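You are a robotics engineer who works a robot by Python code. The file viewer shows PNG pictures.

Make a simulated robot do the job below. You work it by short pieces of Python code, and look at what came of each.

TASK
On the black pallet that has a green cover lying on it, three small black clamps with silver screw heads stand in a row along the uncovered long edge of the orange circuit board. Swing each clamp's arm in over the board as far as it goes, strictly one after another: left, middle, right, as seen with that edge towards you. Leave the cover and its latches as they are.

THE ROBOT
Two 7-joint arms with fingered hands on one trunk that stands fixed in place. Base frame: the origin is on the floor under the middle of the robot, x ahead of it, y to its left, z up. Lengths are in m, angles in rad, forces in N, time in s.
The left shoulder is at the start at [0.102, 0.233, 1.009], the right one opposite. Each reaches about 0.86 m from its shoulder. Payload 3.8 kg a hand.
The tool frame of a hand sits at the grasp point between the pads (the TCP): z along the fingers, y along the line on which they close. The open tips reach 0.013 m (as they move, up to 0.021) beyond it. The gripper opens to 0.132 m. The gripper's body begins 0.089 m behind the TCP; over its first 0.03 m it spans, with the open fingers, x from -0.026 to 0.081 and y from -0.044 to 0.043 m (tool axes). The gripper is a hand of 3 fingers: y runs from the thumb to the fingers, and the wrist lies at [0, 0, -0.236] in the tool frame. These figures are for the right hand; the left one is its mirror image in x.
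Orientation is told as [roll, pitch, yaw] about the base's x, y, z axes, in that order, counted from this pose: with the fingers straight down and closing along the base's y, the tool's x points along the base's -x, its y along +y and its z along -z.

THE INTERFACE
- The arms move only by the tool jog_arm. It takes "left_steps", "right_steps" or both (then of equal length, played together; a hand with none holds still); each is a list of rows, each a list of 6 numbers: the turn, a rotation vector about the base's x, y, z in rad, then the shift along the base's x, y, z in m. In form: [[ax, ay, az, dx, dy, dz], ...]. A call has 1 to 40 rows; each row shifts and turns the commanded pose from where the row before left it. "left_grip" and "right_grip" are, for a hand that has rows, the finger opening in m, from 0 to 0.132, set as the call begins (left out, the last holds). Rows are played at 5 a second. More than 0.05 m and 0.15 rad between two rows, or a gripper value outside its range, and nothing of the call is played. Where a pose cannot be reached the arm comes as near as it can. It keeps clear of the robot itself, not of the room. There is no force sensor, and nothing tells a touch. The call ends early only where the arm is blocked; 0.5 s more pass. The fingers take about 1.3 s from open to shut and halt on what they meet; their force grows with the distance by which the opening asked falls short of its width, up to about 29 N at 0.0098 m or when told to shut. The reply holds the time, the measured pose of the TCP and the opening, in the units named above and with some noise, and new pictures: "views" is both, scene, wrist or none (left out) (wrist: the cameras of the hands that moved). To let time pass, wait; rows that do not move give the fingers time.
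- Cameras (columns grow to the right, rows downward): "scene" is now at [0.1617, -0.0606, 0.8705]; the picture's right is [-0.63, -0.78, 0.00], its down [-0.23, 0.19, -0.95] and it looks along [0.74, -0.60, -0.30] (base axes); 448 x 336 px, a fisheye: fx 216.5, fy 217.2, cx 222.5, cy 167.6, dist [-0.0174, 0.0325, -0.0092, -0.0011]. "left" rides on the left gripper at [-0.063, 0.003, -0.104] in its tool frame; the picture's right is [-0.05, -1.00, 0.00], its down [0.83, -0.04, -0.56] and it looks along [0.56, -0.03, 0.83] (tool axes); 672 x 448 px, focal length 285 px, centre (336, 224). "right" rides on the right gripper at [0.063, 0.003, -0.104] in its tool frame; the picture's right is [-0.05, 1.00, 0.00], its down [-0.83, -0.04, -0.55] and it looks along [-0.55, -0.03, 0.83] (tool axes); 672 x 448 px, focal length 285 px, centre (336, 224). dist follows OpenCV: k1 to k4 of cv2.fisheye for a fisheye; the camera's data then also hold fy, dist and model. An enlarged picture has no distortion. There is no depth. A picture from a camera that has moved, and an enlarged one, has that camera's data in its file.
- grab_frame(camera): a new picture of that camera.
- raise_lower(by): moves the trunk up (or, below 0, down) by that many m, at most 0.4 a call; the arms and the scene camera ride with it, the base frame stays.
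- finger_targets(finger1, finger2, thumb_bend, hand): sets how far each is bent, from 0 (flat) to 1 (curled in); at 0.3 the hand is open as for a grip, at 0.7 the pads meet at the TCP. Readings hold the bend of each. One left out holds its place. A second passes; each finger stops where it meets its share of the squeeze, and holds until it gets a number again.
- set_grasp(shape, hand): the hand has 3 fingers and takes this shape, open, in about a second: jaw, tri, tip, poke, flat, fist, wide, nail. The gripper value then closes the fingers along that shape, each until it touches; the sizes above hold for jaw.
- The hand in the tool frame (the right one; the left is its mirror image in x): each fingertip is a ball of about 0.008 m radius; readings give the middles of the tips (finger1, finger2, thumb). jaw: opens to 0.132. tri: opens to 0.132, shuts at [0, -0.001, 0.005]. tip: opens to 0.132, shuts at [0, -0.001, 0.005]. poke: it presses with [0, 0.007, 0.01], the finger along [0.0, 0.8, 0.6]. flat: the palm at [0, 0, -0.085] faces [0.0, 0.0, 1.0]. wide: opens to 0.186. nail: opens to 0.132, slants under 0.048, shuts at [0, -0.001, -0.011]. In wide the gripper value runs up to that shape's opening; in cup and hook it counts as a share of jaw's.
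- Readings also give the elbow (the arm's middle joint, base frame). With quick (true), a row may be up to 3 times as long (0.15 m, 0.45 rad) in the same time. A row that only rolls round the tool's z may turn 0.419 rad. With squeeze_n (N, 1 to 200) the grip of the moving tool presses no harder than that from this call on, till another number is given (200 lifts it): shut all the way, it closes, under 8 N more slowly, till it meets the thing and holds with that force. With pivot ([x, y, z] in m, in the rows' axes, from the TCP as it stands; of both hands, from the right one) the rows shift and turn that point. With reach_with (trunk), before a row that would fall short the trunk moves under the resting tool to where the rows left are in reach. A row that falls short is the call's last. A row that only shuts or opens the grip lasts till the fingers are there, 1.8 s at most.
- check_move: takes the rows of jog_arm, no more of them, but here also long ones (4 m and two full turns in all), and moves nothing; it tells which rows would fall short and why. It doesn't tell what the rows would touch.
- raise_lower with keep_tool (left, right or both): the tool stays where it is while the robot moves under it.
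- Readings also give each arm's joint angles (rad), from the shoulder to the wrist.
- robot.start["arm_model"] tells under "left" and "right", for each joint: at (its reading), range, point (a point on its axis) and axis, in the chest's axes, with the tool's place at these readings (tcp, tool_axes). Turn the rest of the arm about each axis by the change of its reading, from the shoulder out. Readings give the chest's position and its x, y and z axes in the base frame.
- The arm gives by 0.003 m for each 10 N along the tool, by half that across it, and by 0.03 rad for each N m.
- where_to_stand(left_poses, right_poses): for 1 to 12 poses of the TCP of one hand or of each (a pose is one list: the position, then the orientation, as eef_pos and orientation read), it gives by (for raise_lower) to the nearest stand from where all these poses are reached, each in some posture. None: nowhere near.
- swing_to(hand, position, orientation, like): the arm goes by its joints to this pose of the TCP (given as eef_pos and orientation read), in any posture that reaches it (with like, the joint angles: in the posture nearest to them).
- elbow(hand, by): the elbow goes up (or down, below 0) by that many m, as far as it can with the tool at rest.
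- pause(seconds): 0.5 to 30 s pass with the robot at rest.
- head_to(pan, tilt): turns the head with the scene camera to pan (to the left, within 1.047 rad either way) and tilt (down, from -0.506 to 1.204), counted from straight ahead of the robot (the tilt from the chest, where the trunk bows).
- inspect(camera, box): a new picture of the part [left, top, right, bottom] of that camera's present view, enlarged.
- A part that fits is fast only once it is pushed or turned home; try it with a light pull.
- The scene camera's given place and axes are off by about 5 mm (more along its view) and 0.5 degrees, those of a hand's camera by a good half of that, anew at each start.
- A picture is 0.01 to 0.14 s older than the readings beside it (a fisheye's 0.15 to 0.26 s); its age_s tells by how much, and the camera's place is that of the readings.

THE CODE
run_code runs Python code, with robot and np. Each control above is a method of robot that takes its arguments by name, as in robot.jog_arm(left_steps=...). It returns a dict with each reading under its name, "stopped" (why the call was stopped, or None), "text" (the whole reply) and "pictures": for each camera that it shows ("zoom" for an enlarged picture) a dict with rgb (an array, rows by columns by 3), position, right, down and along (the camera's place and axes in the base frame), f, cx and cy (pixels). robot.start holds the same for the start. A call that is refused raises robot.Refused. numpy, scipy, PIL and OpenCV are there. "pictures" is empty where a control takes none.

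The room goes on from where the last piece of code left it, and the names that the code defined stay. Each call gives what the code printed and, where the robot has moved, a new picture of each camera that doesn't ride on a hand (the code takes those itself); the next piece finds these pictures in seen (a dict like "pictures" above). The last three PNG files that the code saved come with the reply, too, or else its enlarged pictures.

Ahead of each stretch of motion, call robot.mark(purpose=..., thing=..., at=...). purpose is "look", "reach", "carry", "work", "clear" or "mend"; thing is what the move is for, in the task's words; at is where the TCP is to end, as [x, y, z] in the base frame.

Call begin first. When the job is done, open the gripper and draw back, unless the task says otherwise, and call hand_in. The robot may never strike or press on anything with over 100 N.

Request:
begin()

```text
The code runs in /workdir/runs/start0.
time: 0.0
left_eef_pos: [0.4402, -0.0106, 0.888]
left_orientation: [0.001, 0.0, -0.001]
left_width: 0.1322
left_shape: jaw
left_bend: [0.3, 0.3, 0.3]
left_fingertips: [[-0.0115, 0.0742, 0.0046], [0.0117, 0.0744, 0.0054], [0.0002, -0.0749, 0.0047]]
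left_joint angles: [2.238, 0.74, -1.168, 1.805, -1.349, 1.726, 0.019]
left_elbow: [0.4188, 0.2816, 1.0707]
right_eef_pos: [0.3737, -0.357, 0.9137]
right_orientation: [-0.001, -0.001, 0.002]
right_width: 0.1318
right_shape: jaw
right_bend: [0.3, 0.3, 0.3]
right_fingertips: [[0.0117, 0.074, 0.0048], [-0.0118, 0.0737, 0.0054], [-0.0006, -0.0748, 0.0049]]
right_joint angles: [0.703, 1.78, 0.358, 2.138, 1.974, -1.866, -0.73]
right_elbow: [0.1683, -0.5459, 1.0512]
trunk travel left (down, up): [-0.3, 0.182]
chest position: [0.0557, -0.0001, 1.0016]
chest axes: [[0.8433, -0.0002, -0.5375], [0.0002, 1.0, 0.0], [0.5375, -0.0001, 0.8433]]
head pan, tilt: [-0.677, 0.302]
at 0 s; pictures: scene
```

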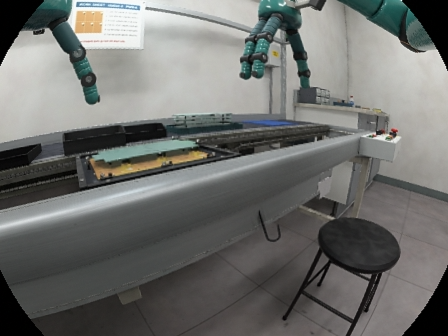

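```python
from PIL import Image
import json
print({k:(v if k not in('pictures','text') else None) for k,v in robot.start.items()})
def save(p,name):
    Image.fromarray(np.asarray(p['rgb']).astype(np.uint8)).save(name)
def info(p):
    print({k:(np.round(v,4).tolist() if k!='model' else v) for k,v in p.items() if k!='rgb'})
L=robot.grab_frame(camera='left'); R=robot.grab_frame(camera='right')
print(L['text'])
pl=L['pictures']['left']; pr=R['pictures']['right']
save(pl,'l0.png'); save(pr,'r0.png')
info(pl); info(pr)
z=robot.inspect(camera='scene',box=[60,110,260,210])
save(z['pictures']['zoom'],'z0.png'); info(z['pictures']['zoom'])
```

```text
{'stopped': None, 'text': None, 'time': 0.0, 'left_eef_pos': [0.4402, -0.0106, 0.888], 'left_orientation': [0.001, 0.0, -0.001], 'left_width': 0.1322, 'left_shape': 'jaw', 'left_bend': [0.3, 0.3, 0.3], 'left_fingertips': [[-0.0115, 0.0742, 0.0046], [0.0117, 0.0744, 0.0054], [0.0002, -0.0749, 0.0047]], 'left_joint angles': [2.238, 0.74, -1.168, 1.805, -1.349, 1.726, 0.019], 'left_elbow': [0.4188, 0.2816, 1.0707], 'right_eef_pos': [0.3737, -0.357, 0.9137], 'right_orientation': [-0.001, -0.001, 0.002], 'right_width': 0.1318, 'right_shape': 'jaw', 'right_bend': [0.3, 0.3, 0.3], 'right_fingertips': [[0.0117, 0.074, 0.0048], [-0.0118, 0.0737, 0.0054], [-0.0006, -0.0748, 0.0049]], 'right_joint angles': [0.703, 1.78, 0.358, 2.138, 1.974, -1.866, -0.73], 'right_elbow': [0.1683, -0.5459, 1.0512], 'trunk travel left (down, up)': [-0.3, 0.182], 'chest position': [0.0557, -0.0001, 1.0016], 'chest axes': [[0.8433, -0.0002, -0.5375], [0.0002, 1.0, 0.0], [0.5375, -0.0001, 0.8433]], 'head pan, tilt': [-0.677, 0.302], 'pictures': None, 'arm_model': {'left': {'at': [2.23716, 0.74072, -1.16797, 1.80415, -1.34949, 1.72578, 0.01937], 'range': [[-1.15192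, 2.96706], [-0.40143, 2.56563], [-2.56563, 2.56563], [0.03491, 2.51327], [-2.86234, 2.86234], [-2.00713, 2.00713], [-3.00197, 3.00197]], 'point': [[0.02, 0.1739, 0.0], [0.036, 0.2332, 0.0315], [0.1048, 0.2566, 0.0954], [0.2672, 0.283, 0.2526], [0.2786, 0.1893, 0.285], [0.2584, -0.0106, 0.3093], [0.2879, -0.0106, 0.2629]], 'axis': [[0.0, -0.9553, -0.2955], [-0.6181, -0.2323, 0.751], [-0.711, -0.2424, -0.6601], [0.7001, -0.1555, -0.6969], [0.0999, 0.9877, -0.12], [0.8435, -0.0201, 0.5368], [-0.5369, 0.0006, 0.8437]], 'slides': [False, False, False, False, False, False, False], 'tcp': [0.3853, -0.0107, 0.1099], 'tool_axes': [[-0.8437, 0.0007, -0.5369], [0.0009, 1.0, -0.0001], [0.5369, -0.0006, -0.8437]]}, 'right': {'at': [0.70407, 1.78006, 0.35762, 2.13716, 1.97379, -1.86646, -0.72972], 'range': [[-1.15192, 2.96706], [-0.40143, 2.56563], [-2.56563, 2.56563], [0.03491, 2.51327], [-2.86234, 2.86234], [-2.00713, 2.00713], [-3.00197, 3.00197]], 'point': [[0.02, -0.1739, 0.0], [0.0332, -0.2415, 0.0046], [0.0389, -0.3355, 0.0267], [0.0666, -0.5481, 0.1032], [0.112, -0.5008, 0.1783], [0.189, -0.3564, 0.2974], [0.2187, -0.3565, 0.251]], 'axis': [[0.0, -0.9553, 0.2955], [-0.7622, -0.1913, -0.6184], [0.0587, -0.9718, 0.2283], [-0.8707, 0.062, 0.4879], [0.3806, 0.7133, 0.5885], [0.628, -0.6665, 0.4017], [0.5385, -0.0005, -0.8427]], 'slides': [False, False, False, False, False, False, False], 'tcp': [0.3163, -0.3565, 0.0982], 'tool_axes': [[-0.8427, -0.0002, -0.5385], [0.0001, 1.0, -0.0005], [0.5385, -0.0005, -0.8427]]}}}
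taken
{'position': [0.5028, -0.0076, 0.991], 'right': [0.0503, -0.9987, 0.0006], 'down': [-0.8304, -0.0415, 0.5556], 'along': [-0.5549, -0.0285, -0.8315], 'f': 284.6, 'cx': 336.0, 'cy': 224.0, 'age_s': 0.026}
{'position': [0.3125, -0.3538, 1.021], 'right': [0.0526, 0.9986, -0.0003], 'down': [0.8297, -0.0435, 0.5565], 'along': [0.5558, -0.0295, -0.8308], 'f': 284.6, 'cx': 336.0, 'cy': 224.0, 'age_s': 0.051}
{'position': [0.1617, -0.0606, 0.8705], 'right': [-0.6262, -0.7797, 0.0], 'down': [-0.2317, 0.1861, -0.9548], 'along': [0.7444, -0.5979, -0.2972], 'f': 391.9, 'cx': 377.6, 'cy': 242.2, 'age_s': 0.174}
at 0 s; pictures: l0.png, r0.png, z0.png
```

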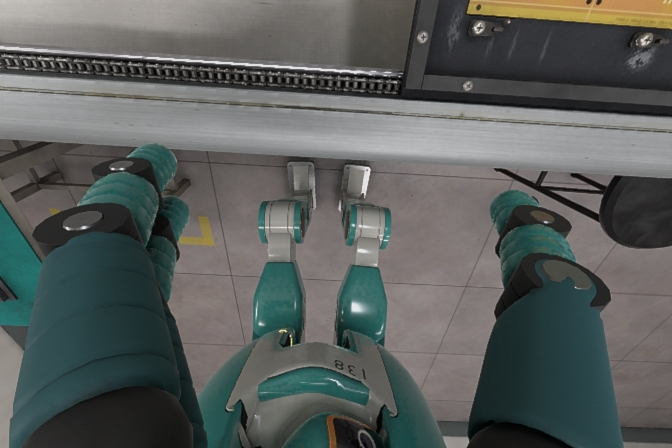

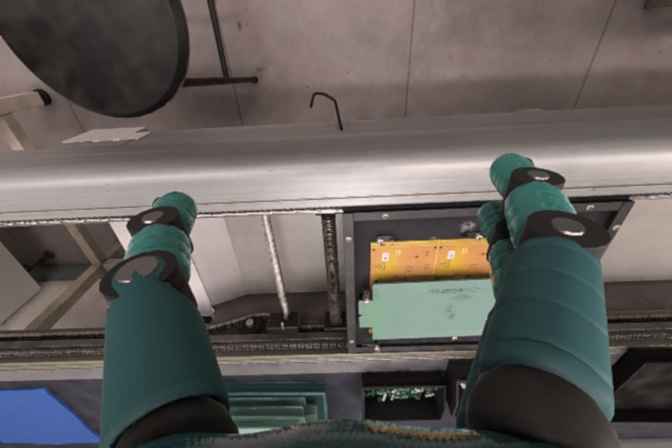

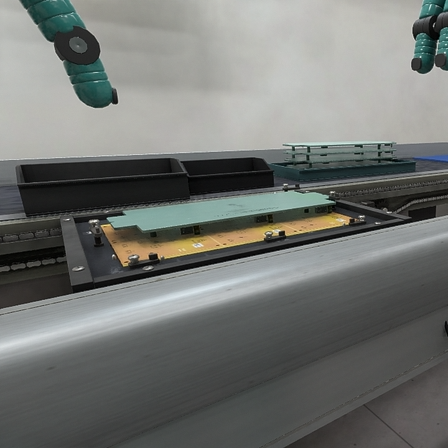

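```python
z1=robot.inspect(camera='left',box=[440,0,560,80])['pictures']['zoom']; save(z1,'z1.png'); info(z1)
z2=robot.inspect(camera='left',box=[572,0,672,80])['pictures']['zoom']; save(z2,'z2.png'); info(z2)
z3=robot.inspect(camera='right',box=[340,195,510,355])['pictures']['zoom']; save(z3,'z3.png'); info(z3)
```

```text
{'position': [0.5028, -0.0076, 0.991], 'right': [0.0503, -0.9987, 0.0006], 'down': [-0.8304, -0.0415, 0.5556], 'along': [-0.5549, -0.0285, -0.8315], 'f': 1593.5, 'cx': -582.4, 'cy': 1254.4, 'age_s': 0.026}
{'position': [0.5028, -0.0076, 0.991], 'right': [0.0503, -0.9987, 0.0006], 'down': [-0.8304, -0.0415, 0.5556], 'along': [-0.5549, -0.0285, -0.8315], 'f': 1593.5, 'cx': -1209.6, 'cy': 1254.4, 'age_s': 0.026}
{'position': [0.3125, -0.3538, 1.021], 'right': [0.0526, 0.9986, -0.0003], 'down': [0.8297, -0.0435, 0.5565], 'along': [0.5558, -0.0295, -0.8308], 'f': 796.8, 'cx': 86.8, 'cy': 81.2, 'age_s': 0.051}
at 0 s; pictures: z1.png, z2.png, z3.png
```

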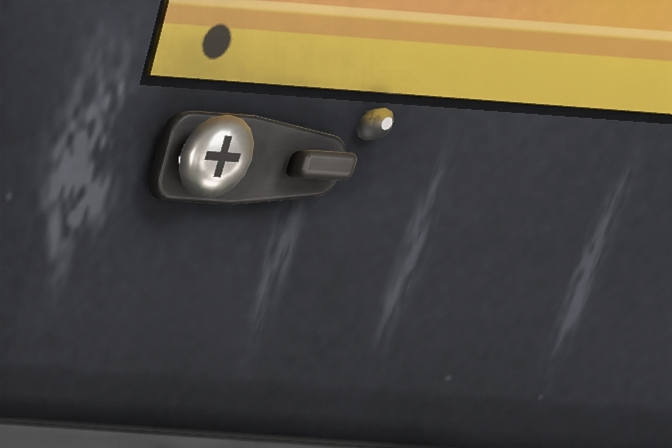

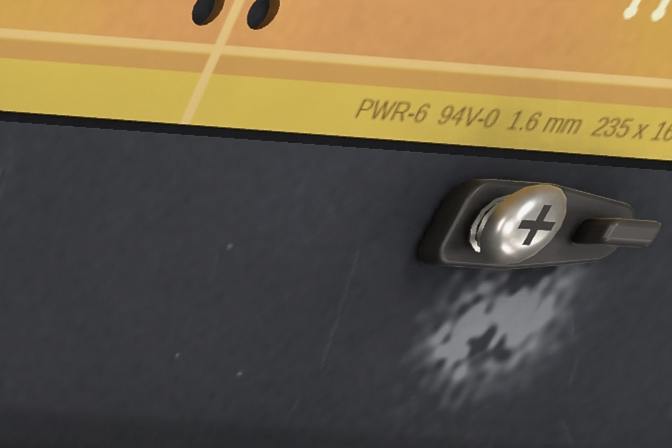

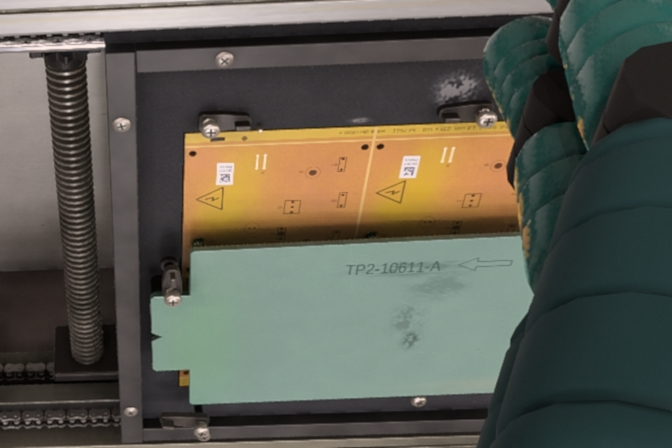

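```python
z4=robot.inspect(camera='right',box=[372,225,412,251.67])['pictures']['zoom']; save(z4,'z4.png'); info(z4)
z5=robot.inspect(camera='right',box=[448,222,488,248.67])['pictures']['zoom']; save(z5,'z5.png'); info(z5)
z6=robot.inspect(camera='scene',box=[75,140,150,195])['pictures']['zoom']; save(z6,'z6.png'); info(z6)
```

```text
{'position': [0.3125, -0.3538, 1.021], 'right': [0.0526, 0.9986, -0.0003], 'down': [0.8297, -0.0435, 0.5565], 'along': [0.5558, -0.0295, -0.8308], 'f': 4552.9, 'cx': -560.0, 'cy': -5.6, 'age_s': 0.051}
{'position': [0.3125, -0.3538, 1.021], 'right': [0.0526, 0.9986, -0.0003], 'down': [0.8297, -0.0435, 0.5565], 'along': [0.5558, -0.0295, -0.8308], 'f': 4552.9, 'cx': -1776.0, 'cy': 42.4, 'age_s': 0.051}
{'position': [0.1617, -0.0606, 0.8705], 'right': [-0.6262, -0.7797, 0.0], 'down': [-0.2317, 0.1861, -0.9548], 'along': [0.7444, -0.5979, -0.2972], 'f': 953.2, 'cx': 780.0, 'cy': 224.4, 'age_s': 0.174}
at 0 s; pictures: z4.png, z5.png, z6.png
```

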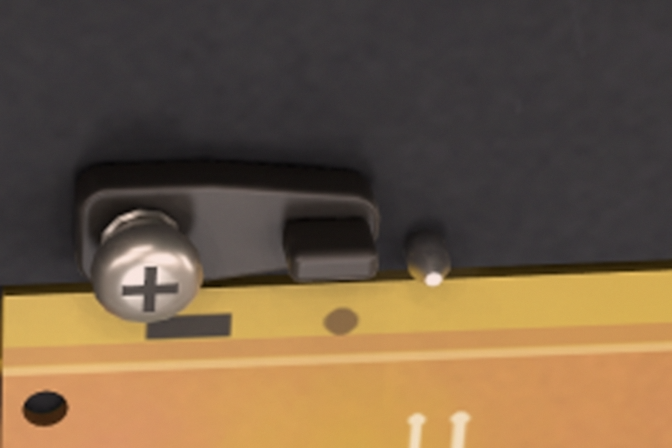

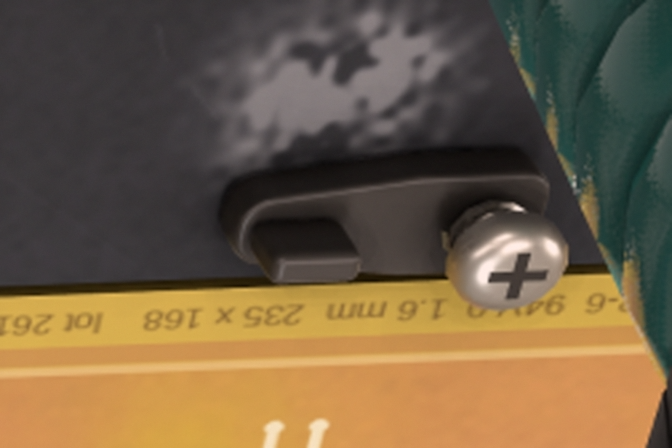

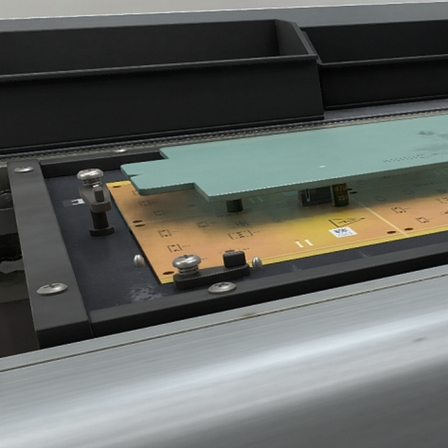

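```python
z7=robot.inspect(camera='scene',box=[150,140,225,180])['pictures']['zoom']; save(z7,'z7.png'); info(z7)
z8=robot.inspect(camera='scene',box=[95,160,140,190])['pictures']['zoom']; save(z8,'z8.png'); info(z8)
z9=robot.inspect(camera='left',box=[390,0,672,188])['pictures']['zoom']; save(z9,'z9.png'); info(z9)
```

```text
{'position': [0.1617, -0.0606, 0.8705], 'right': [-0.6262, -0.7797, 0.0], 'down': [-0.2317, 0.1861, -0.9548], 'along': [0.7444, -0.5979, -0.2972], 'f': 1236.9, 'cx': 433.8, 'cy': 269.1, 'age_s': 0.174}
{'position': [0.1617, -0.0606, 0.8705], 'right': [-0.6262, -0.7797, 0.0], 'down': [-0.2317, 0.1861, -0.9548], 'along': [0.7444, -0.5979, -0.2972], 'f': 1649.3, 'cx': 1110.0, 'cy': 159.5, 'age_s': 0.174}
{'position': [0.5028, -0.0076, 0.991], 'right': [0.0503, -0.9987, 0.0006], 'down': [-0.8304, -0.0415, 0.5556], 'along': [-0.5549, -0.0285, -0.8315], 'f': 678.1, 'cx': -128.7, 'cy': 533.8, 'age_s': 0.026}
at 0 s; pictures: z7.png, z8.png, z9.png
```

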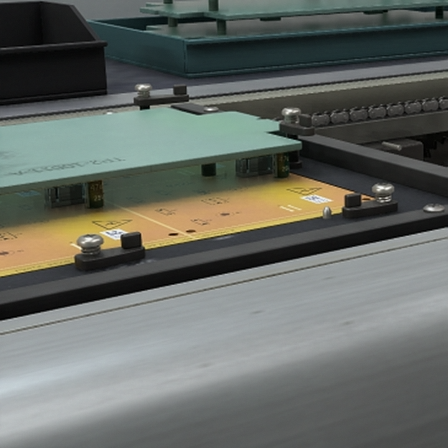

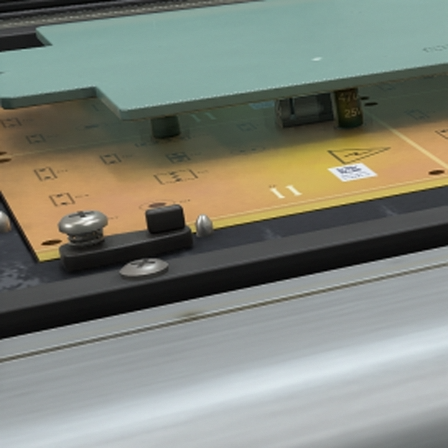

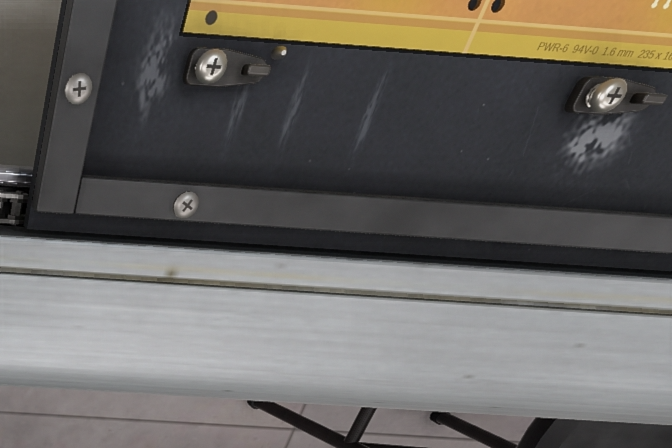

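```python
def ray(p,u,v):
    d=np.array(p['along'])+np.array(p['right'])*(u-p['cx'])/p['f']+np.array(p['down'])*(v-p['cy'])/p['f']
    return np.array(p['position']),d/np.linalg.norm(d)
def tri(*obs):
    A=np.zeros((3,3));b=np.zeros(3);rs=[]
    for p,u,v in obs:
        o,d=ray(p,u,v);M=np.eye(3)-np.outer(d,d);A+=M;b+=M@o;rs.append((o,M))
    x=np.linalg.solve(A,b)
    return np.round(x,4),[round(float(np.linalg.norm(M@(x-o))),4) for o,M in rs]
def onz(p,u,v,z):
    o,d=ray(p,u,v);return np.round(o+d*(z-o[2])/d[2],4)
def proj(p,X):
    d=np.array(X)-np.array(p['position']);z=d@np.array(p['along'])
    return np.array([p['cx']+p['f']*(d@np.array(p['right']))/z,p['cy']+p['f']*(d@np.array(p['down']))/z])
print('mid screw',tri((z2,537,225),(z5,517,276)),tri((z2,537,225),(z5,517,276),(z7,90,238)))
print('mid tab top',tri((z2,634,234),(z5,318,270)),tri((z2,634,234),(z5,318,270),(z7,132,234)))
print('left screw',tri((z1,223,157),(z8,83,215)))
print('left tab',tri((z1,329,164),(z8,165,207)))
print('right screw',tri((z4,150,289),(z7,383,186)))
print('right tab',tri((z4,335,266),(z7,352,196)))
print('frame screw', tri((z9,186,205),(z8,144,264)), tri((z3,224,59),(z7,434,206)))
print('pins',tri((z1,386,123),(z8,204,215)),tri((z4,433,279),(z7,327,208)))
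```

```text
mid screw (array([ 0.5082, -0.208 ,  0.7722]), [0.0017, 0.0017]) (array([ 0.5089, -0.2071,  0.7699]), [0.0032, 0.0011, 0.0025])
mid tab top (array([ 0.5079, -0.2209,  0.7709]), [0.0017, 0.0017]) (array([ 0.5085, -0.2203,  0.7688]), [0.003, 0.0011, 0.0023])
left screw (array([ 0.5104, -0.0963,  0.7698]), [0.0031, 0.0031])
left tab (array([ 0.5105, -0.1095,  0.7684]), [0.0028, 0.0028])
right screw (array([ 0.5082, -0.315 ,  0.7682]), [0.0007, 0.0007])
right tab (array([ 0.5084, -0.3018,  0.7665]), [0.0005, 0.0005])
frame screw (array([ 0.4768, -0.1001,  0.7687]), [0.0025, 0.0025]) (array([ 0.474 , -0.3111,  0.7681]), [0.0004, 0.0004])
pins (array([ 0.5148, -0.1165,  0.7642]), [0.0029, 0.0029]) (array([ 0.5128, -0.294 ,  0.7626]), [0.0006, 0.0006])
at 0 s; pictures: none, as the robot has not moved
```

```python
robot.mark(purpose='reach',thing='left clamp',at=[0.497,-0.110,0.776])
r=robot.set_grasp(shape='poke',hand='left')
print(r['text'])
p=robot.grab_frame(camera='left')['pictures']['left']; save(p,'l1.png'); pl1=p
z=robot.inspect(camera='scene',box=[0,0,170,170])['pictures']['zoom']; save(z,'s1.png')
```

```text
time: 1.6
left_eef_pos: [0.4403, -0.0105, 0.888]
left_orientation: [0.001, 0.0, 0.001]
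left_width: 0.0
left_shape: poke
left_bend: [0.73, 0.73, 1.0]
left_fingertips: [[-0.0122, 0.015, -0.0173], [0.0117, 0.0148, -0.0179], [0.0001, 0.0258, -0.0138]]
left_joint angles: [2.238, 0.74, -1.168, 1.805, -1.349, 1.726, 0.019]
left_elbow: [0.4188, 0.2816, 1.0707]
right_eef_pos: [0.3738, -0.3569, 0.9137]
right_orientation: [-0.001, -0.001, 0.002]
right_width: 0.1318
right_shape: jaw
right_bend: [0.3, 0.3, 0.3]
right_fingertips: [[0.0117, 0.074, 0.0048], [-0.0118, 0.0737, 0.0054], [-0.0006, -0.0748, 0.0049]]
right_joint angles: [0.703, 1.78, 0.358, 2.136, 1.974, -1.866, -0.73]
right_elbow: [0.1683, -0.5459, 1.0512]
trunk travel left (down, up): [-0.3, 0.182]
chest position: [0.0557, -0.0001, 1.0016]
chest axes: [[0.8432, 0.0, -0.5375], [0.0, 1.0, 0.0], [0.5375, 0.0, 0.8432]]
head pan, tilt: [-0.677, 0.302]
at 2 s; pictures: scene, l1.png, s1.png
```

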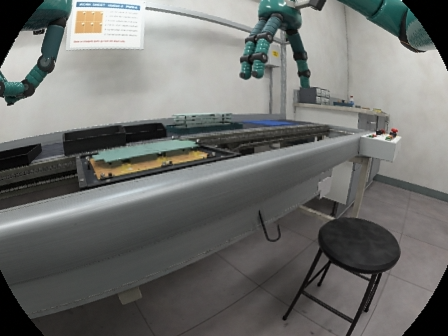

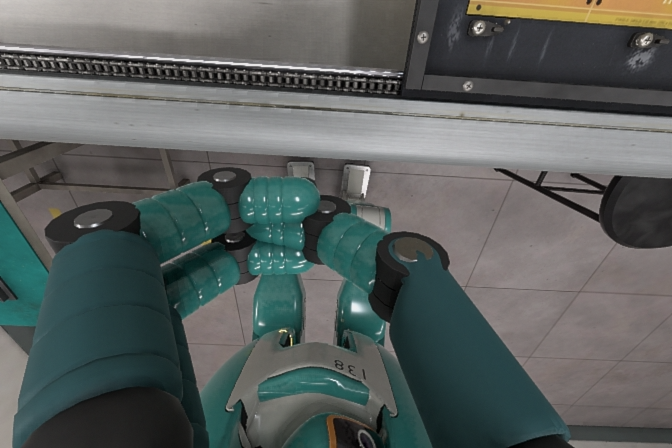

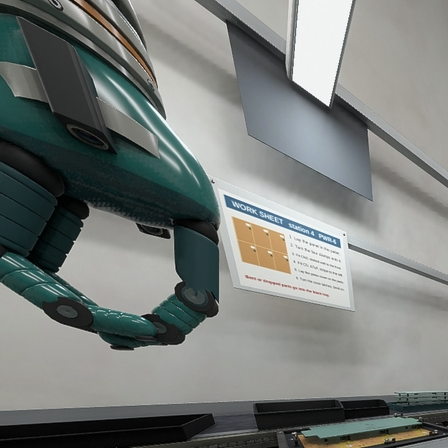

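```python
r=robot.pause(seconds=0.5)
print({k:r[k] for k in r if k.startswith('left')})
p=robot.grab_frame(camera='left')['pictures']['left']; save(p,'l1.png'); pl1=p
z=robot.inspect(camera='scene',box=[0,30,90,120])['pictures']['zoom']; save(z,'s1.png'); info(z)
z=robot.inspect(camera='scene',box=[65,0,150,55])['pictures']['zoom']; save(z,'s2.png')
```

```text
{'left_eef_pos': [0.4403, -0.0105, 0.888], 'left_orientation': [0.001, 0.0, 0.001], 'left_width': 0.0, 'left_shape': 'poke', 'left_bend': [0.73, 0.73, 1.0], 'left_fingertips': [[-0.0112, 0.0165, -0.0202], [0.0116, 0.0157, -0.0201], [0.0001, 0.0267, -0.0159]], 'left_joint angles': [2.238, 0.74, -1.168, 1.805, -1.349, 1.726, 0.019], 'left_elbow': [0.4188, 0.2816, 1.0707]}
{'position': [0.1617, -0.0606, 0.8705], 'right': [-0.626, -0.7798, 0.0], 'down': [-0.2318, 0.1861, -0.9548], 'along': [0.7446, -0.5977, -0.2972], 'f': 237.4, 'cx': 508.9, 'cy': 508.9, 'age_s': 0.178}
at 2 s; pictures: scene, l1.png, s1.png, s2.png
```

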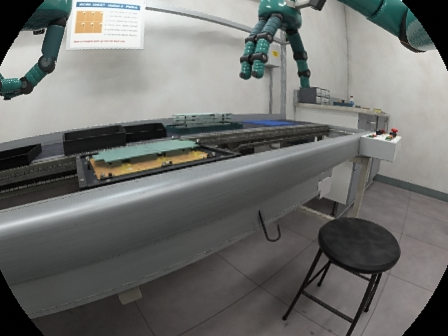

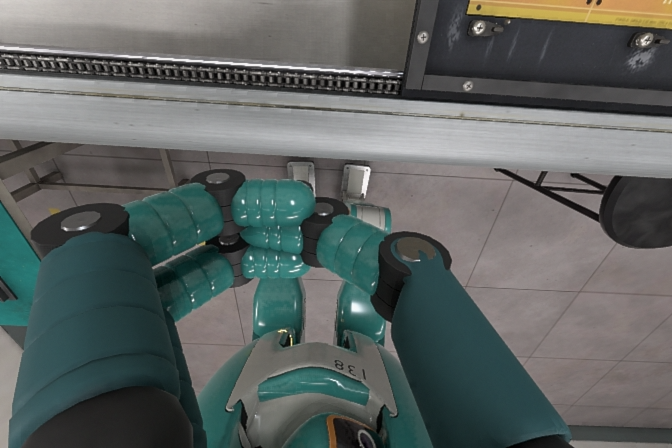

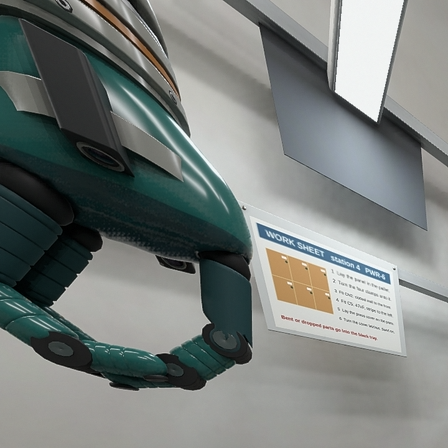

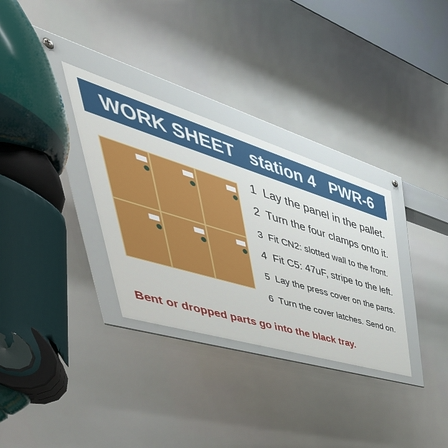

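```python
robot.mark(purpose='mend',thing='pushing finger for the left clamp',at=[0.4403,-0.0105,0.888])
r=robot.finger_targets(finger1=0.5,hand='left')
print({k:r[k] for k in r if k.startswith('left')})
p=robot.grab_frame(camera='left')['pictures']['left']; save(p,'l1.png'); pl1=p
z=robot.inspect(camera='scene',box=[0,30,90,120])['pictures']['zoom']; save(z,'s1.png'); info(z)
```

```text
{'left_eef_pos': [0.4402, -0.0105, 0.888], 'left_orientation': [0.001, 0.0, 0.001], 'left_width': 0.0006, 'left_shape': 'fingers', 'left_bend': [0.71, 0.73, 1.0], 'left_fingertips': [[-0.012, 0.0163, -0.011], [0.0118, 0.0153, -0.0189], [0.0002, 0.0261, -0.0157]], 'left_joint angles': [2.238, 0.74, -1.168, 1.805, -1.349, 1.726, 0.019], 'left_elbow': [0.4188, 0.2816, 1.0707]}
{'position': [0.1617, -0.0606, 0.8705], 'right': [-0.626, -0.7798, 0.0], 'down': [-0.2318, 0.1861, -0.9548], 'along': [0.7446, -0.5977, -0.2972], 'f': 237.4, 'cx': 508.9, 'cy': 508.9, 'age_s': 0.175}
at 3 s; pictures: scene, l1.png, s1.png
```

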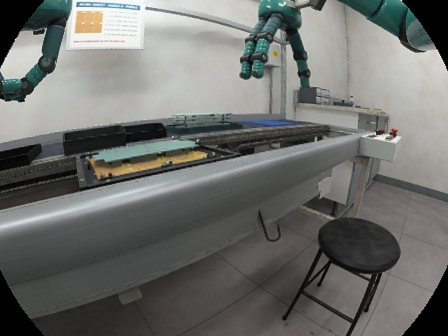

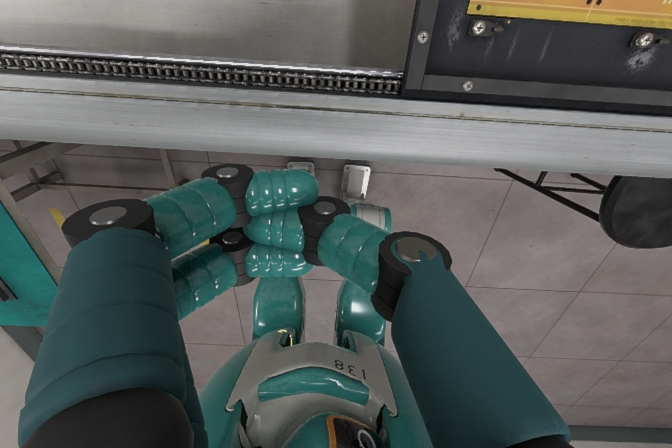

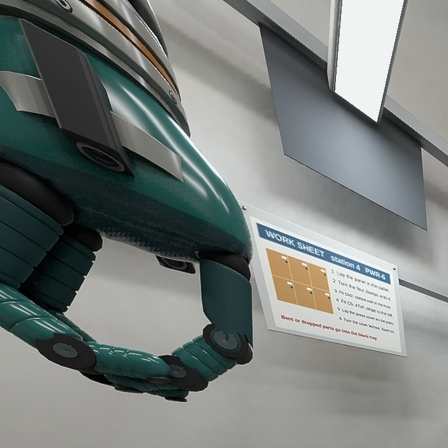

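```python
r=robot.pause(seconds=0.5)
print({k:r[k] for k in r if k.startswith('left') or k=='time'})
z=robot.inspect(camera='left',box=[180,140,390,290])['pictures']['zoom']; save(z,'s1.png'); info(z)
```

```text
{'time': 3.9, 'left_eef_pos': [0.4402, -0.0105, 0.888], 'left_orientation': [0.001, 0.0, 0.001], 'left_width': 0.0006, 'left_shape': 'fingers', 'left_bend': [0.7, 0.73, 1.0], 'left_fingertips': [[-0.0127, 0.0165, -0.0091], [0.0118, 0.0153, -0.0189], [0.0002, 0.0261, -0.0157]], 'left_joint angles': [2.238, 0.74, -1.168, 1.805, -1.349, 1.726, 0.019], 'left_elbow': [0.4188, 0.2816, 1.0707]}
{'position': [0.5028, -0.0075, 0.991], 'right': [0.0505, -0.9987, 0.0006], 'down': [-0.8304, -0.0416, 0.5556], 'along': [-0.5548, -0.0287, -0.8315], 'f': 849.9, 'cx': 488.3, 'cy': 250.9, 'age_s': 0.035}
at 4 s; pictures: scene, s1.png
```

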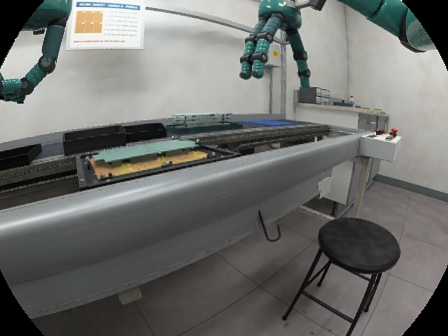

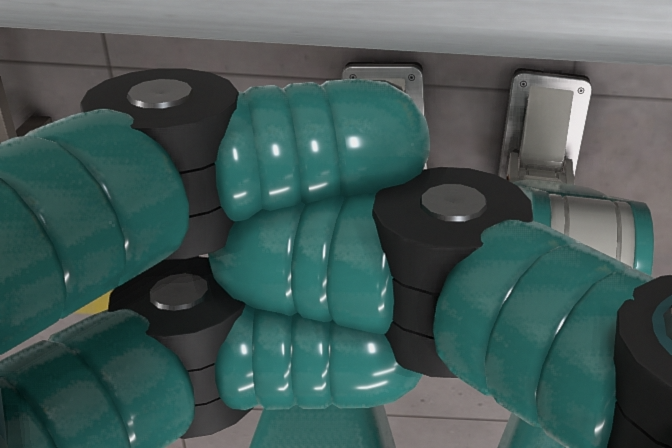

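```python
from scipy.spatial.transform import Rotation as Rot
R0=np.diag([-1.,1,-1])
def Rtool(o): return Rot.from_euler('xyz',o).as_matrix()@R0
def intool(p,u,v,xt,pos,ori):
    o,d=ray(p,u,v);Rm=Rtool(ori);o=Rm.T@(o-np.array(pos));d=Rm.T@d
    return np.round(o+d*(xt-o[0])/d[0],4)
pos=[0.4402,-0.0106,0.888];ori=[0.001,0,0]
for xt in(-0.022,-0.024):
    print('f1 open PIP',intool(pl,83,219,xt,pos,ori),'DIP',intool(pl,120,166,xt,pos,ori))
for xt in(-0.010,-0.012):
    print('thumb open PIP',intool(pl,566,272,xt,pos,ori),'DIP',intool(pl,541,217,xt,pos,ori))
print('tip f1',proj(pl,np.array(pos)+Rtool(ori)@np.array([-0.0115,0.0742,0.0046])),'thumb',proj(pl,np.array(pos)+Rtool(ori)@np.array([0.0002,-0.0749,0.0047])))
# heights
print('cover corner',tri((z3,190,251),(z7,302,144)))
print('board corner L',tri((z1,150,76),(z8,37,261)))
for tilt in (0,-0.2,-0.35,-0.5):
    Rm=Rtool([tilt,0,0]); tip=Rm@np.array([-0.012,0.058,0.011])
    a=np.array([0.498,-0.11,0.772])-tip; b=np.array([0.523,-0.305,0.772])-tip
    rows=[[tilt,0,0,*(a-np.array(pos))],[0,0,0,*(b-a)]]
    print(tilt,a.round(3),b.round(3),robot.check_move(left_steps=rows)['text'])
```

```text
f1 open PIP [-0.022   0.0627 -0.0445] DIP [-0.022   0.0737 -0.0124]
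f1 open PIP [-0.024   0.0598 -0.0474] DIP [-0.024   0.0702 -0.0169]
thumb open PIP [-0.01   -0.0647 -0.0438] DIP [-0.01   -0.0758 -0.0139]
thumb open PIP [-0.012  -0.0621 -0.046 ] DIP [-0.012  -0.0728 -0.0173]
tip f1 [154.64970754 174.17170148] thumb [503.52710184 213.89506278]
cover corner (array([ 0.5708, -0.3222,  0.7722]), [0.0, 0.0])
board corner L (array([ 0.5179, -0.0887,  0.7603]), [0.0035, 0.0035])
0 [ 0.486 -0.168  0.783] [ 0.511 -0.363  0.783] left hand would fall short: row 2 (row 2: the arm is stretched; short by 0.109 m and 0.0 rad; no clear posture reaches the last pose from here; with reach_with the robot looks for a place from which the rows are in reach)
left fingertips at the last pose, as now bent (base frame): [[0.522, -0.346, 0.791], [0.498, -0.348, 0.801], [0.51, -0.337, 0.797]]
-0.2 [ 0.486 -0.165  0.794] [ 0.511 -0.36   0.794] left hand would fall short: row 2 (row 2: the arm is stretched; short by 0.067 m and 0.0 rad; no clear posture reaches the last pose from here; it does with the tool turned by [-0.367, -0.367, 0.07] rad about the base axes; with reach_with the robot looks for a place from which the rows are in reach)
left fingertips at the last pose, as now bent (base frame): [[0.522, -0.341, 0.799], [0.498, -0.341, 0.809], [0.51, -0.331, 0.803]]
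-0.35 [ 0.486 -0.161  0.802] [ 0.511 -0.356  0.802] left hand would fall short: row 2 (row 2: the arm is stretched; short by 0.034 m and 0.0 rad; no clear posture reaches the last pose from here; it does with the tool turned by [-0.524, 0.0, 0.0] rad about the base axes; with reach_with the robot looks for a place from which the rows are in reach)
left fingertips at the last pose, as now bent (base frame): [[0.522, -0.337, 0.804], [0.498, -0.335, 0.814], [0.51, -0.326, 0.807]]
-0.5 [ 0.486 -0.156  0.809] [ 0.511 -0.351  0.809] every row is in reach
left fingertips at the last pose, as now bent (base frame): [[0.522, -0.331, 0.809], [0.498, -0.328, 0.818], [0.51, -0.321, 0.809]]
at 4 s; pictures: scene
```

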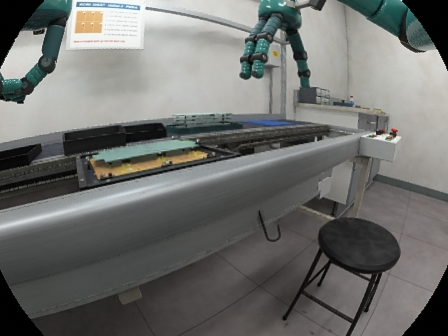

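```python
for o in ([0,-0.2,0],[0,-0.3,0],[0,-0.4,0]):
    Rm=Rtool(o); tip=Rm@np.array([0,-0.06,0.010])
    a=np.array([0.498,-0.11,0.772])-tip; b=np.array([0.526,-0.315,0.772])-tip
    rows=[[*Rot.from_euler('xyz',o).as_rotvec(),*(a-np.array(pos))],[0,0,0,*(b-a)]]
    print(o,a.round(3),b.round(3),robot.check_move(left_steps=rows)['text'])
r=robot.finger_targets(thumb_bend=0.4,hand='left')
print({k:r[k] for k in r if k.startswith('left') or k=='time'})
p=robot.grab_frame(camera='left')['pictures']['left']; save(p,'l1.png'); pl1=p
```

```text
[0, -0.2, 0] [ 0.496 -0.05   0.782] [ 0.524 -0.255  0.782] every row is in reach
left fingertips at the last pose, as now bent (base frame): [[0.533, -0.238, 0.792], [0.507, -0.24, 0.797], [0.52, -0.229, 0.796]]
[0, -0.3, 0] [ 0.495 -0.05   0.782] [ 0.523 -0.255  0.782] every row is in reach
left fingertips at the last pose, as now bent (base frame): [[0.531, -0.238, 0.793], [0.505, -0.24, 0.796], [0.517, -0.229, 0.795]]
[0, -0.4, 0] [ 0.494 -0.05   0.781] [ 0.522 -0.255  0.781] every row is in reach
left fingertips at the last pose, as now bent (base frame): [[0.529, -0.238, 0.793], [0.503, -0.24, 0.793], [0.515, -0.229, 0.794]]
{'time': 5.2, 'left_eef_pos': [0.4402, -0.0105, 0.888], 'left_orientation': [0.001, 0.0, 0.001], 'left_width': 0.0105, 'left_shape': 'fingers', 'left_bend': [0.54, 0.75, 1.0], 'left_fingertips': [[-0.0119, 0.0346, 0.0019], [0.012, 0.0126, -0.0201], [0.0009, 0.0223, -0.0157]], 'left_joint angles': [2.238, 0.74, -1.168, 1.805, -1.349, 1.726, 0.019], 'left_elbow': [0.4188, 0.2816, 1.0707]}
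at 5 s; pictures: scene, l1.png
```

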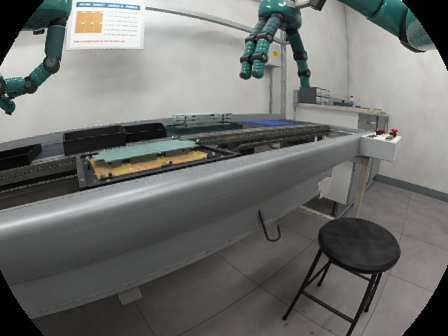

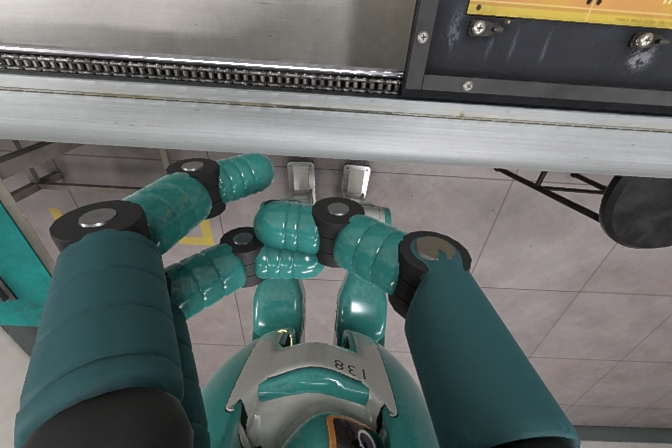

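```python
r=robot.pause(seconds=0.5)
print({k:r[k] for k in r if k.startswith('left') or k=='time'})
p=robot.grab_frame(camera='left')['pictures']['left']; save(p,'l1.png'); pl1=p
```

```text
{'time': 5.7, 'left_eef_pos': [0.4402, -0.0105, 0.888], 'left_orientation': [0.001, 0.0, 0.001], 'left_width': 0.0165, 'left_shape': 'fingers', 'left_bend': [0.5, 0.75, 0.99], 'left_fingertips': [[-0.0125, 0.0417, 0.0049], [0.0118, 0.0107, -0.0202], [-0.0002, 0.0215, -0.016]], 'left_joint angles': [2.238, 0.74, -1.168, 1.805, -1.349, 1.726, 0.019], 'left_elbow': [0.4188, 0.2816, 1.0707]}
at 6 s; pictures: scene, l1.png
```

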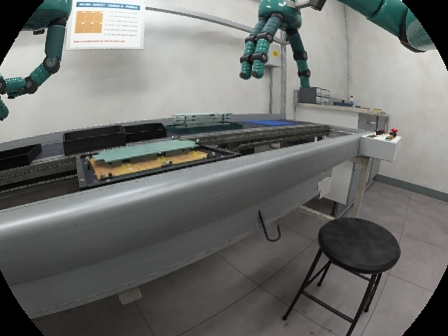

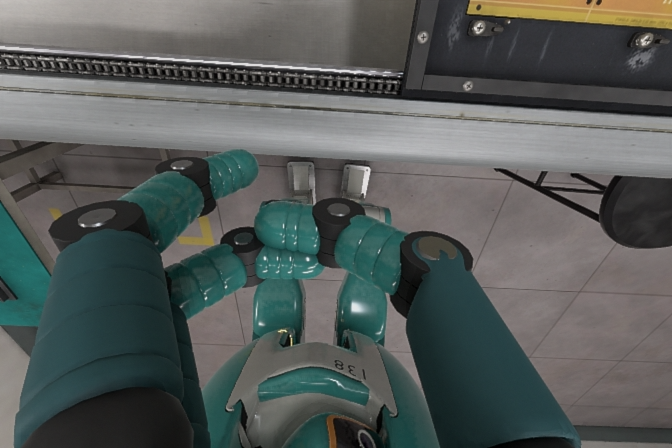

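```python
r=robot.set_grasp(shape='jaw',hand='left')
print({k:r[k] for k in r if k.startswith('left') or k=='time'})
p=robot.grab_frame(camera='left')['pictures']['left']; save(p,'l1.png'); pl1=p
```

```text
{'time': 6.6, 'left_eef_pos': [0.4402, -0.0105, 0.888], 'left_orientation': [0.001, 0.0, 0.001], 'left_width': 0.1304, 'left_shape': 'jaw', 'left_bend': [0.31, 0.31, 0.32], 'left_fingertips': [[-0.0119, 0.073, 0.0057], [0.0124, 0.0709, 0.0063], [0.0003, -0.0692, 0.0057]], 'left_joint angles': [2.238, 0.74, -1.168, 1.805, -1.349, 1.726, 0.019], 'left_elbow': [0.4188, 0.2816, 1.0707]}
at 7 s; pictures: scene, l1.png
```

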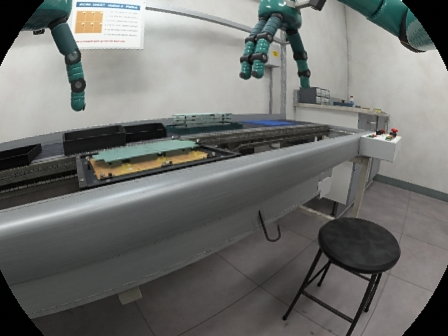

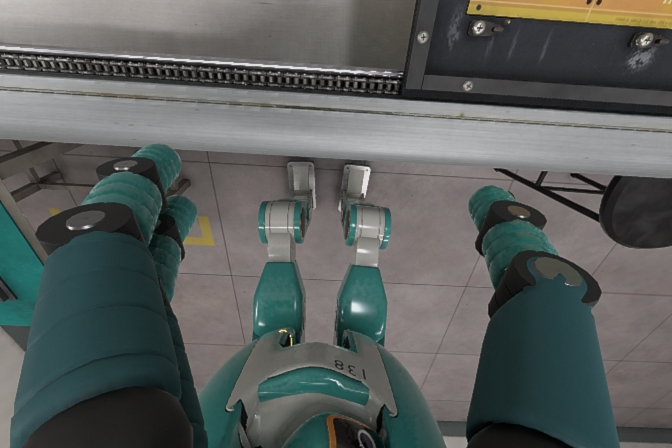

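```python
TH=np.array([0,-0.075,0.0045])
def ball(r,h='left'):
    return np.array(r[h+'_eef_pos'])+Rtool(r[h+'_orientation'])@np.array(r[h+'_fingertips'][2])
def show(r,h='left'):
    print('t',r['time'],'stopped',r['stopped'],'tcp',r[h+'_eef_pos'],r[h+'_orientation'],'thumb',r[h+'_fingertips'][2],'ball',ball(r,h).round(4),'chest',r['chest position'])
def ease(n):
    s=np.linspace(0,1,n+1); s=s*s*(3-2*s); return np.diff(s)
oL=[0.2,-0.3,0]; RL=Rtool(oL)
cmdL=np.array([0.4402,-0.0105,0.888])
bL=np.array([0.495,-0.110,0.795])
tgt=bL-RL@TH
rv=Rot.from_euler('xyz',oL).as_rotvec()
rows=[[*(rv*w),*((tgt-cmdL)*w)] for w in ease(7)]
print(robot.check_move(left_steps=rows)['text'])
robot.mark(purpose='reach',thing='left clamp',at=tgt.round(4).tolist())
r=robot.jog_arm(left_steps=rows); cmdL=tgt.copy(); show(r); rA=r
pA=robot.grab_frame(camera='left')['pictures']['left']; save(pA,'a.png')
def zoomat(cam,p,X,w,name):
    c=proj(p,X); h=w*2/3
    z=robot.inspect(camera=cam,box=[float(c[0]-w/2),float(c[1]-h/2),float(c[0]+w/2),float(c[1]+h/2)])['pictures']['zoom']; save(z,name); return z
zA=zoomat('left',pA,[0.505,-0.107,0.775],120,'b.png'); info(zA)
sA=robot.inspect(camera='scene',box=[90,140,140,190])['pictures']['zoom']; save(sA,'c.png'); info(sA)
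```

```text
every row is in reach
left fingertips at the last pose, as now bent (base frame): [[0.497, 0.035, 0.824], [0.474, 0.034, 0.817], [0.494, -0.104, 0.794]]
t 8.5 stopped None tcp [0.4869, -0.037, 0.813] [0.2, -0.303, 0.0] thumb [0.0005, -0.0748, 0.0037] ball [ 0.4919 -0.1096  0.7952] chest [0.0556, -0.0002, 1.0017]
{'position': [0.5159, -0.0533, 0.931], 'right': [0.1075, -0.9786, -0.1752], 'down': [-0.9527, -0.1518, 0.2631], 'along': [-0.284, 0.1386, -0.9487], 'f': 1593.5, 'cx': -537.0, 'cy': 473.8, 'age_s': 0.032}
{'position': [0.1617, -0.0606, 0.8705], 'right': [-0.626, -0.7798, -0.0001], 'down': [-0.2317, 0.1861, -0.9548], 'along': [0.7446, -0.5977, -0.2972], 'f': 1457.5, 'cx': 1033.0, 'cy': 244.2, 'age_s': 0.181}
at 9 s; pictures: scene, a.png, b.png, c.png
```

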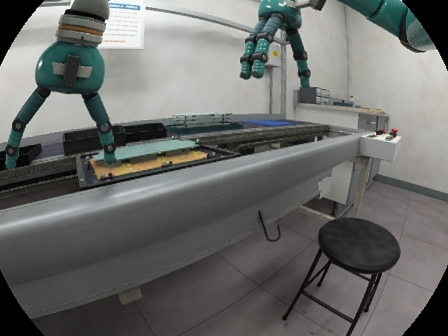

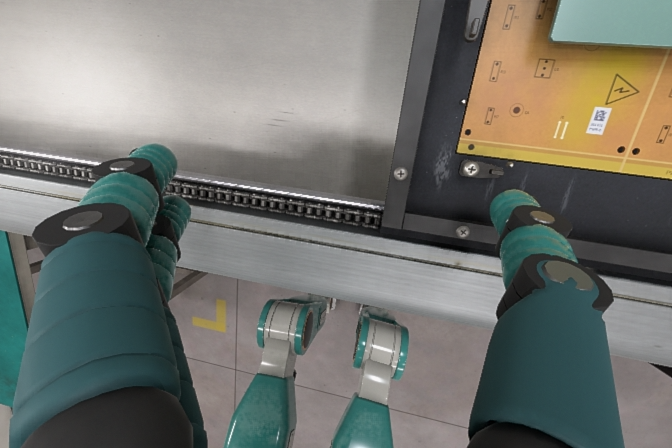

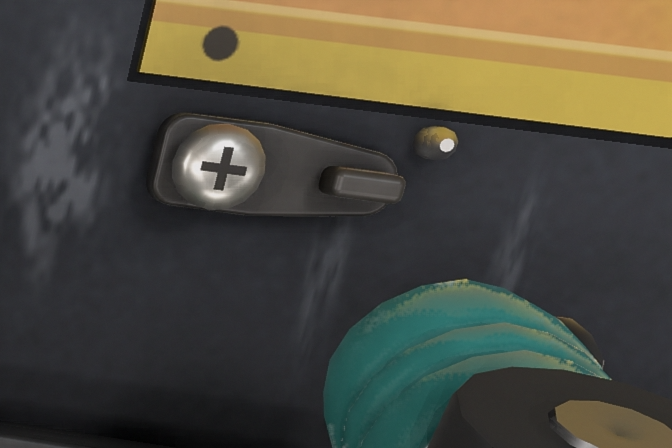

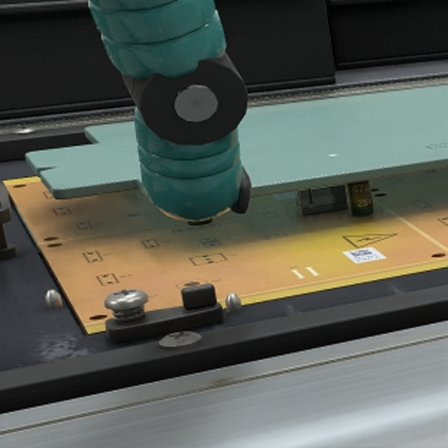

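```python
def camtool(p,r,h):
    Rm=Rtool(r[h+'_orientation']);return Rm.T@(np.array(p['position'])-np.array(r[h+'_eef_pos']))
print(camtool(pl,robot.start,'left'),camtool(pA,rA,'left'))
print('screw',tri((z1,223,157),(zA,224,168)),tri((z1,223,157),(zA,224,168),(sA,127,293)))
print('tab',tri((z1,329,164),(zA,368,185)))
print('pin',tri((z1,386,123),(zA,446,145)))
print('hole',tri((z1,216,41),(zA,220,43)))
print('corner',tri((z1,150,76),(zA,139,72)))
b=ball(rA); print('ball in zA',proj(zA,b),'in sA',proj(sA,b),'in pA',proj(pA,b))
zT=robot.inspect(camera='left',box=[460,170,580,250])['pictures']['zoom']; save(zT,'a.png'); info(zT); print(proj(zT,b))
zF=robot.inspect(camera='left',box=[95,130,215,210])['pictures']['zoom']; save(zF,'b.png'); print(proj(zF,np.array(rA['left_eef_pos'])+Rtool(rA['left_orientation'])@np.array(rA['left_fingertips'][0])))
pR=robot.grab_frame(camera='right')['pictures']['right']; save(pR,'c.png'); print(proj(pR,b))
```

```text
[-0.06259697  0.0031656  -0.10299689] [-0.06288834  0.00468085 -0.10513723]
screw (array([ 0.5096, -0.0933,  0.7855]), [0.0005, 0.0005]) (array([ 0.5095, -0.0968,  0.7702]), [0.0027, 0.0014, 0.0035])
tab (array([ 0.5096, -0.1046,  0.7859]), [0.0004, 0.0004])
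pin (array([ 0.5135, -0.1107,  0.7831]), [0.0005, 0.0005])
hole (array([ 0.5199, -0.0932,  0.7756]), [0.0006, 0.0006])
corner (array([ 0.5166, -0.0871,  0.7753]), [0.0005, 0.0005])
ball in zA [413.92861803 419.48474953] in sA [207.45851666 176.89606205] in pA [505.83638826 214.29926559]
{'position': [0.5159, -0.0533, 0.931], 'right': [0.1075, -0.9786, -0.1752], 'down': [-0.9527, -0.1518, 0.2631], 'along': [-0.284, 0.1386, -0.9487], 'f': 1593.5, 'cx': -694.4, 'cy': 302.4, 'age_s': 0.032}
[256.52861803 248.08474953]
[379.21465648 228.58888542]
[593.54954546 236.84151888]
at 9 s; pictures: a.png, b.png, c.png
```

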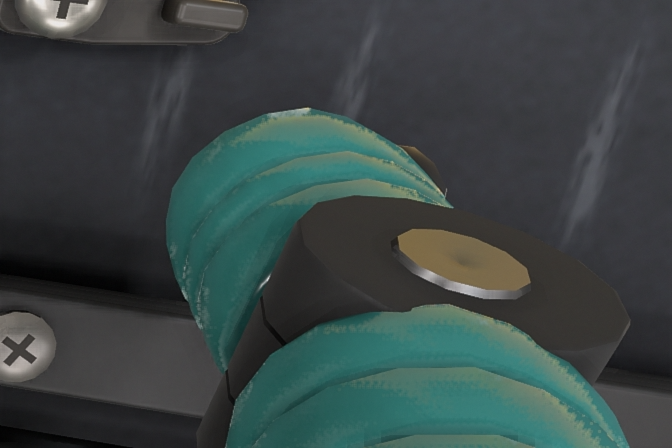

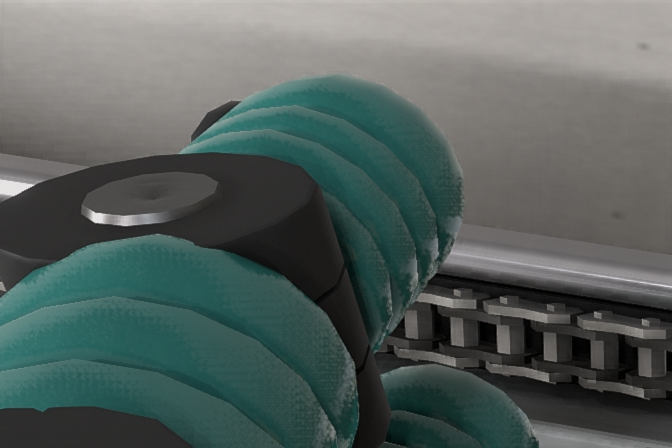

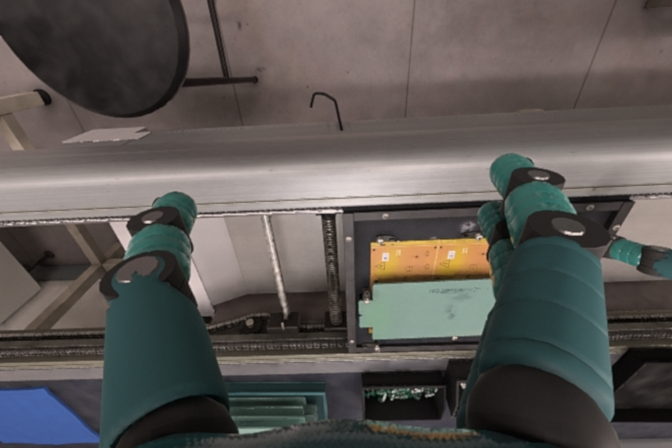

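```python
g=robot.grab_frame(camera='left'); print(g.keys()); info(g['pictures']['left'])
r=robot.pause(seconds=0.5); show(r); rA=r
g=robot.grab_frame(camera='left'); info(g['pictures']['left']); print(camtool(g['pictures']['left'],r,'left'))
print(cmdL, r['left_joint angles'])
```

```text
dict_keys(['stopped', 'text', 'taken', 'pictures'])
{'position': [0.5159, -0.0533, 0.931], 'right': [0.1075, -0.9786, -0.1752], 'down': [-0.9527, -0.1518, 0.2631], 'along': [-0.284, 0.1386, -0.9487], 'f': 284.6, 'cx': 336.0, 'cy': 224.0, 'age_s': 0.032}
t 9.0 stopped None tcp [0.4869, -0.0368, 0.813] [0.2, -0.302, 0.0] thumb [0.0005, -0.0748, 0.0037] ball [ 0.4919 -0.1094  0.7952] chest [0.0557, -0.0001, 1.0016]
{'position': [0.5159, -0.053, 0.931], 'right': [0.1069, -0.9789, -0.1741], 'down': [-0.9527, -0.1511, 0.2636], 'along': [-0.2843, 0.1377, -0.9488], 'f': 284.6, 'cx': 336.0, 'cy': 224.0, 'age_s': 0.041}
[-0.06278434  0.00479134 -0.10517894]
[ 0.48929336 -0.03738902  0.81344802] [2.255, 0.529, -1.407, 1.73, -1.709, 1.724, 0.134]
at 9 s; pictures: scene
```

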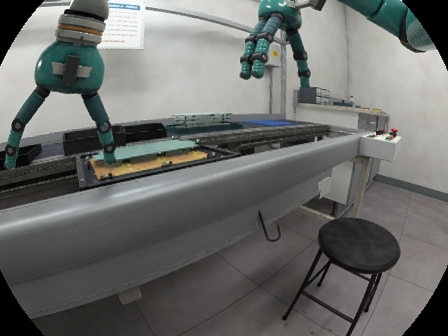

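```python
import cv2
def fitball(p,pts,rad=None):
    ds=np.array([ray(p,u,v)[1] for u,v in pts])
    n=np.linalg.lstsq(ds,np.ones(len(ds)),rcond=None)[0]
    ca=1/np.linalg.norm(n); c=n*ca; a=np.arccos(ca)
    return proj(p,np.array(p['position'])+c),a,np.round(np.arccos(ds@c)-a,4)
print(fitball(zT,[(166,240),(170,195),(195,158),(240,127),(275,112),(308,108),(345,117),(178,285)]))
print(fitball(sA,[(139,175),(143,198),(156,212),(175,219),(200,221),(222,214),(236,202),(242,180)]))
for c in [(285,222),(297,225),(275,215)]:
    B=tri((zT,*c),(sA,191,176)); print('ball',B)
print('screw',tri((zA,224,168),(sA,127,293)))
print('tab',tri((zA,368,185),(sA,198,287)))
print('pin',tri((zA,446,145),(sA,234,293)))
print('corner',tri((zA,139,72),(sA,86,333)))
print('hole',tri((zA,220,43),(sA,98,317)))
print('frame screw',tri((zT,18,350),(sA,181,337)))
print('DIP caps',tri((zT,463,259),(sA,196,103)))
print('reading',ball(r))
s2=robot.inspect(camera='scene',box=[97,152,129,184])['pictures']['zoom']; save(s2,'a.png'); info(s2)
```

```text
(array([298.62300566, 229.40852212]), np.float64(0.06297953765527149), array([-0.0007,  0.0005, -0.0003, -0.001 ,  0.0008,  0.0012, -0.0011,
        0.0005]))
(array([191.08731565, 177.33198504]), np.float64(0.02682764114514397), array([-0.0005,  0.0006,  0.0006, -0.0007, -0.0005,  0.0001,  0.0006,
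       -0.0002]))
ball (array([ 0.4946, -0.1088,  0.796 ]), [0.0018, 0.0018])
ball (array([ 0.4946, -0.1091,  0.7962]), [0.0023, 0.0023])
ball (array([ 0.495 , -0.1084,  0.7957]), [0.0014, 0.0014])
screw (array([ 0.5085, -0.0956,  0.7697]), [0.0022, 0.0022])
tab (array([ 0.5085, -0.1087,  0.7684]), [0.0022, 0.0022])
pin (array([ 0.5128, -0.116 ,  0.7643]), [0.0022, 0.0022])
corner (array([ 0.5162, -0.088 ,  0.7603]), [0.0026, 0.0026])
hole (array([ 0.5196, -0.0925,  0.7628]), [0.0042, 0.0042])
frame screw (array([ 0.4741, -0.0995,  0.769 ]), [0.0019, 0.0019])
DIP caps (array([ 0.4963, -0.113 ,  0.811 ]), [0.0028, 0.0028])
reading [ 0.49192114 -0.1093739   0.79520122]
{'position': [0.1617, -0.0606, 0.8705], 'right': [-0.626, -0.7798, 0.0], 'down': [-0.2318, 0.186, -0.9548], 'along': [0.7446, -0.5978, -0.2972], 'f': 1671.2, 'cx': 1160.1, 'cy': 220.3, 'age_s': 0.189}
at 9 s; pictures: a.png
```

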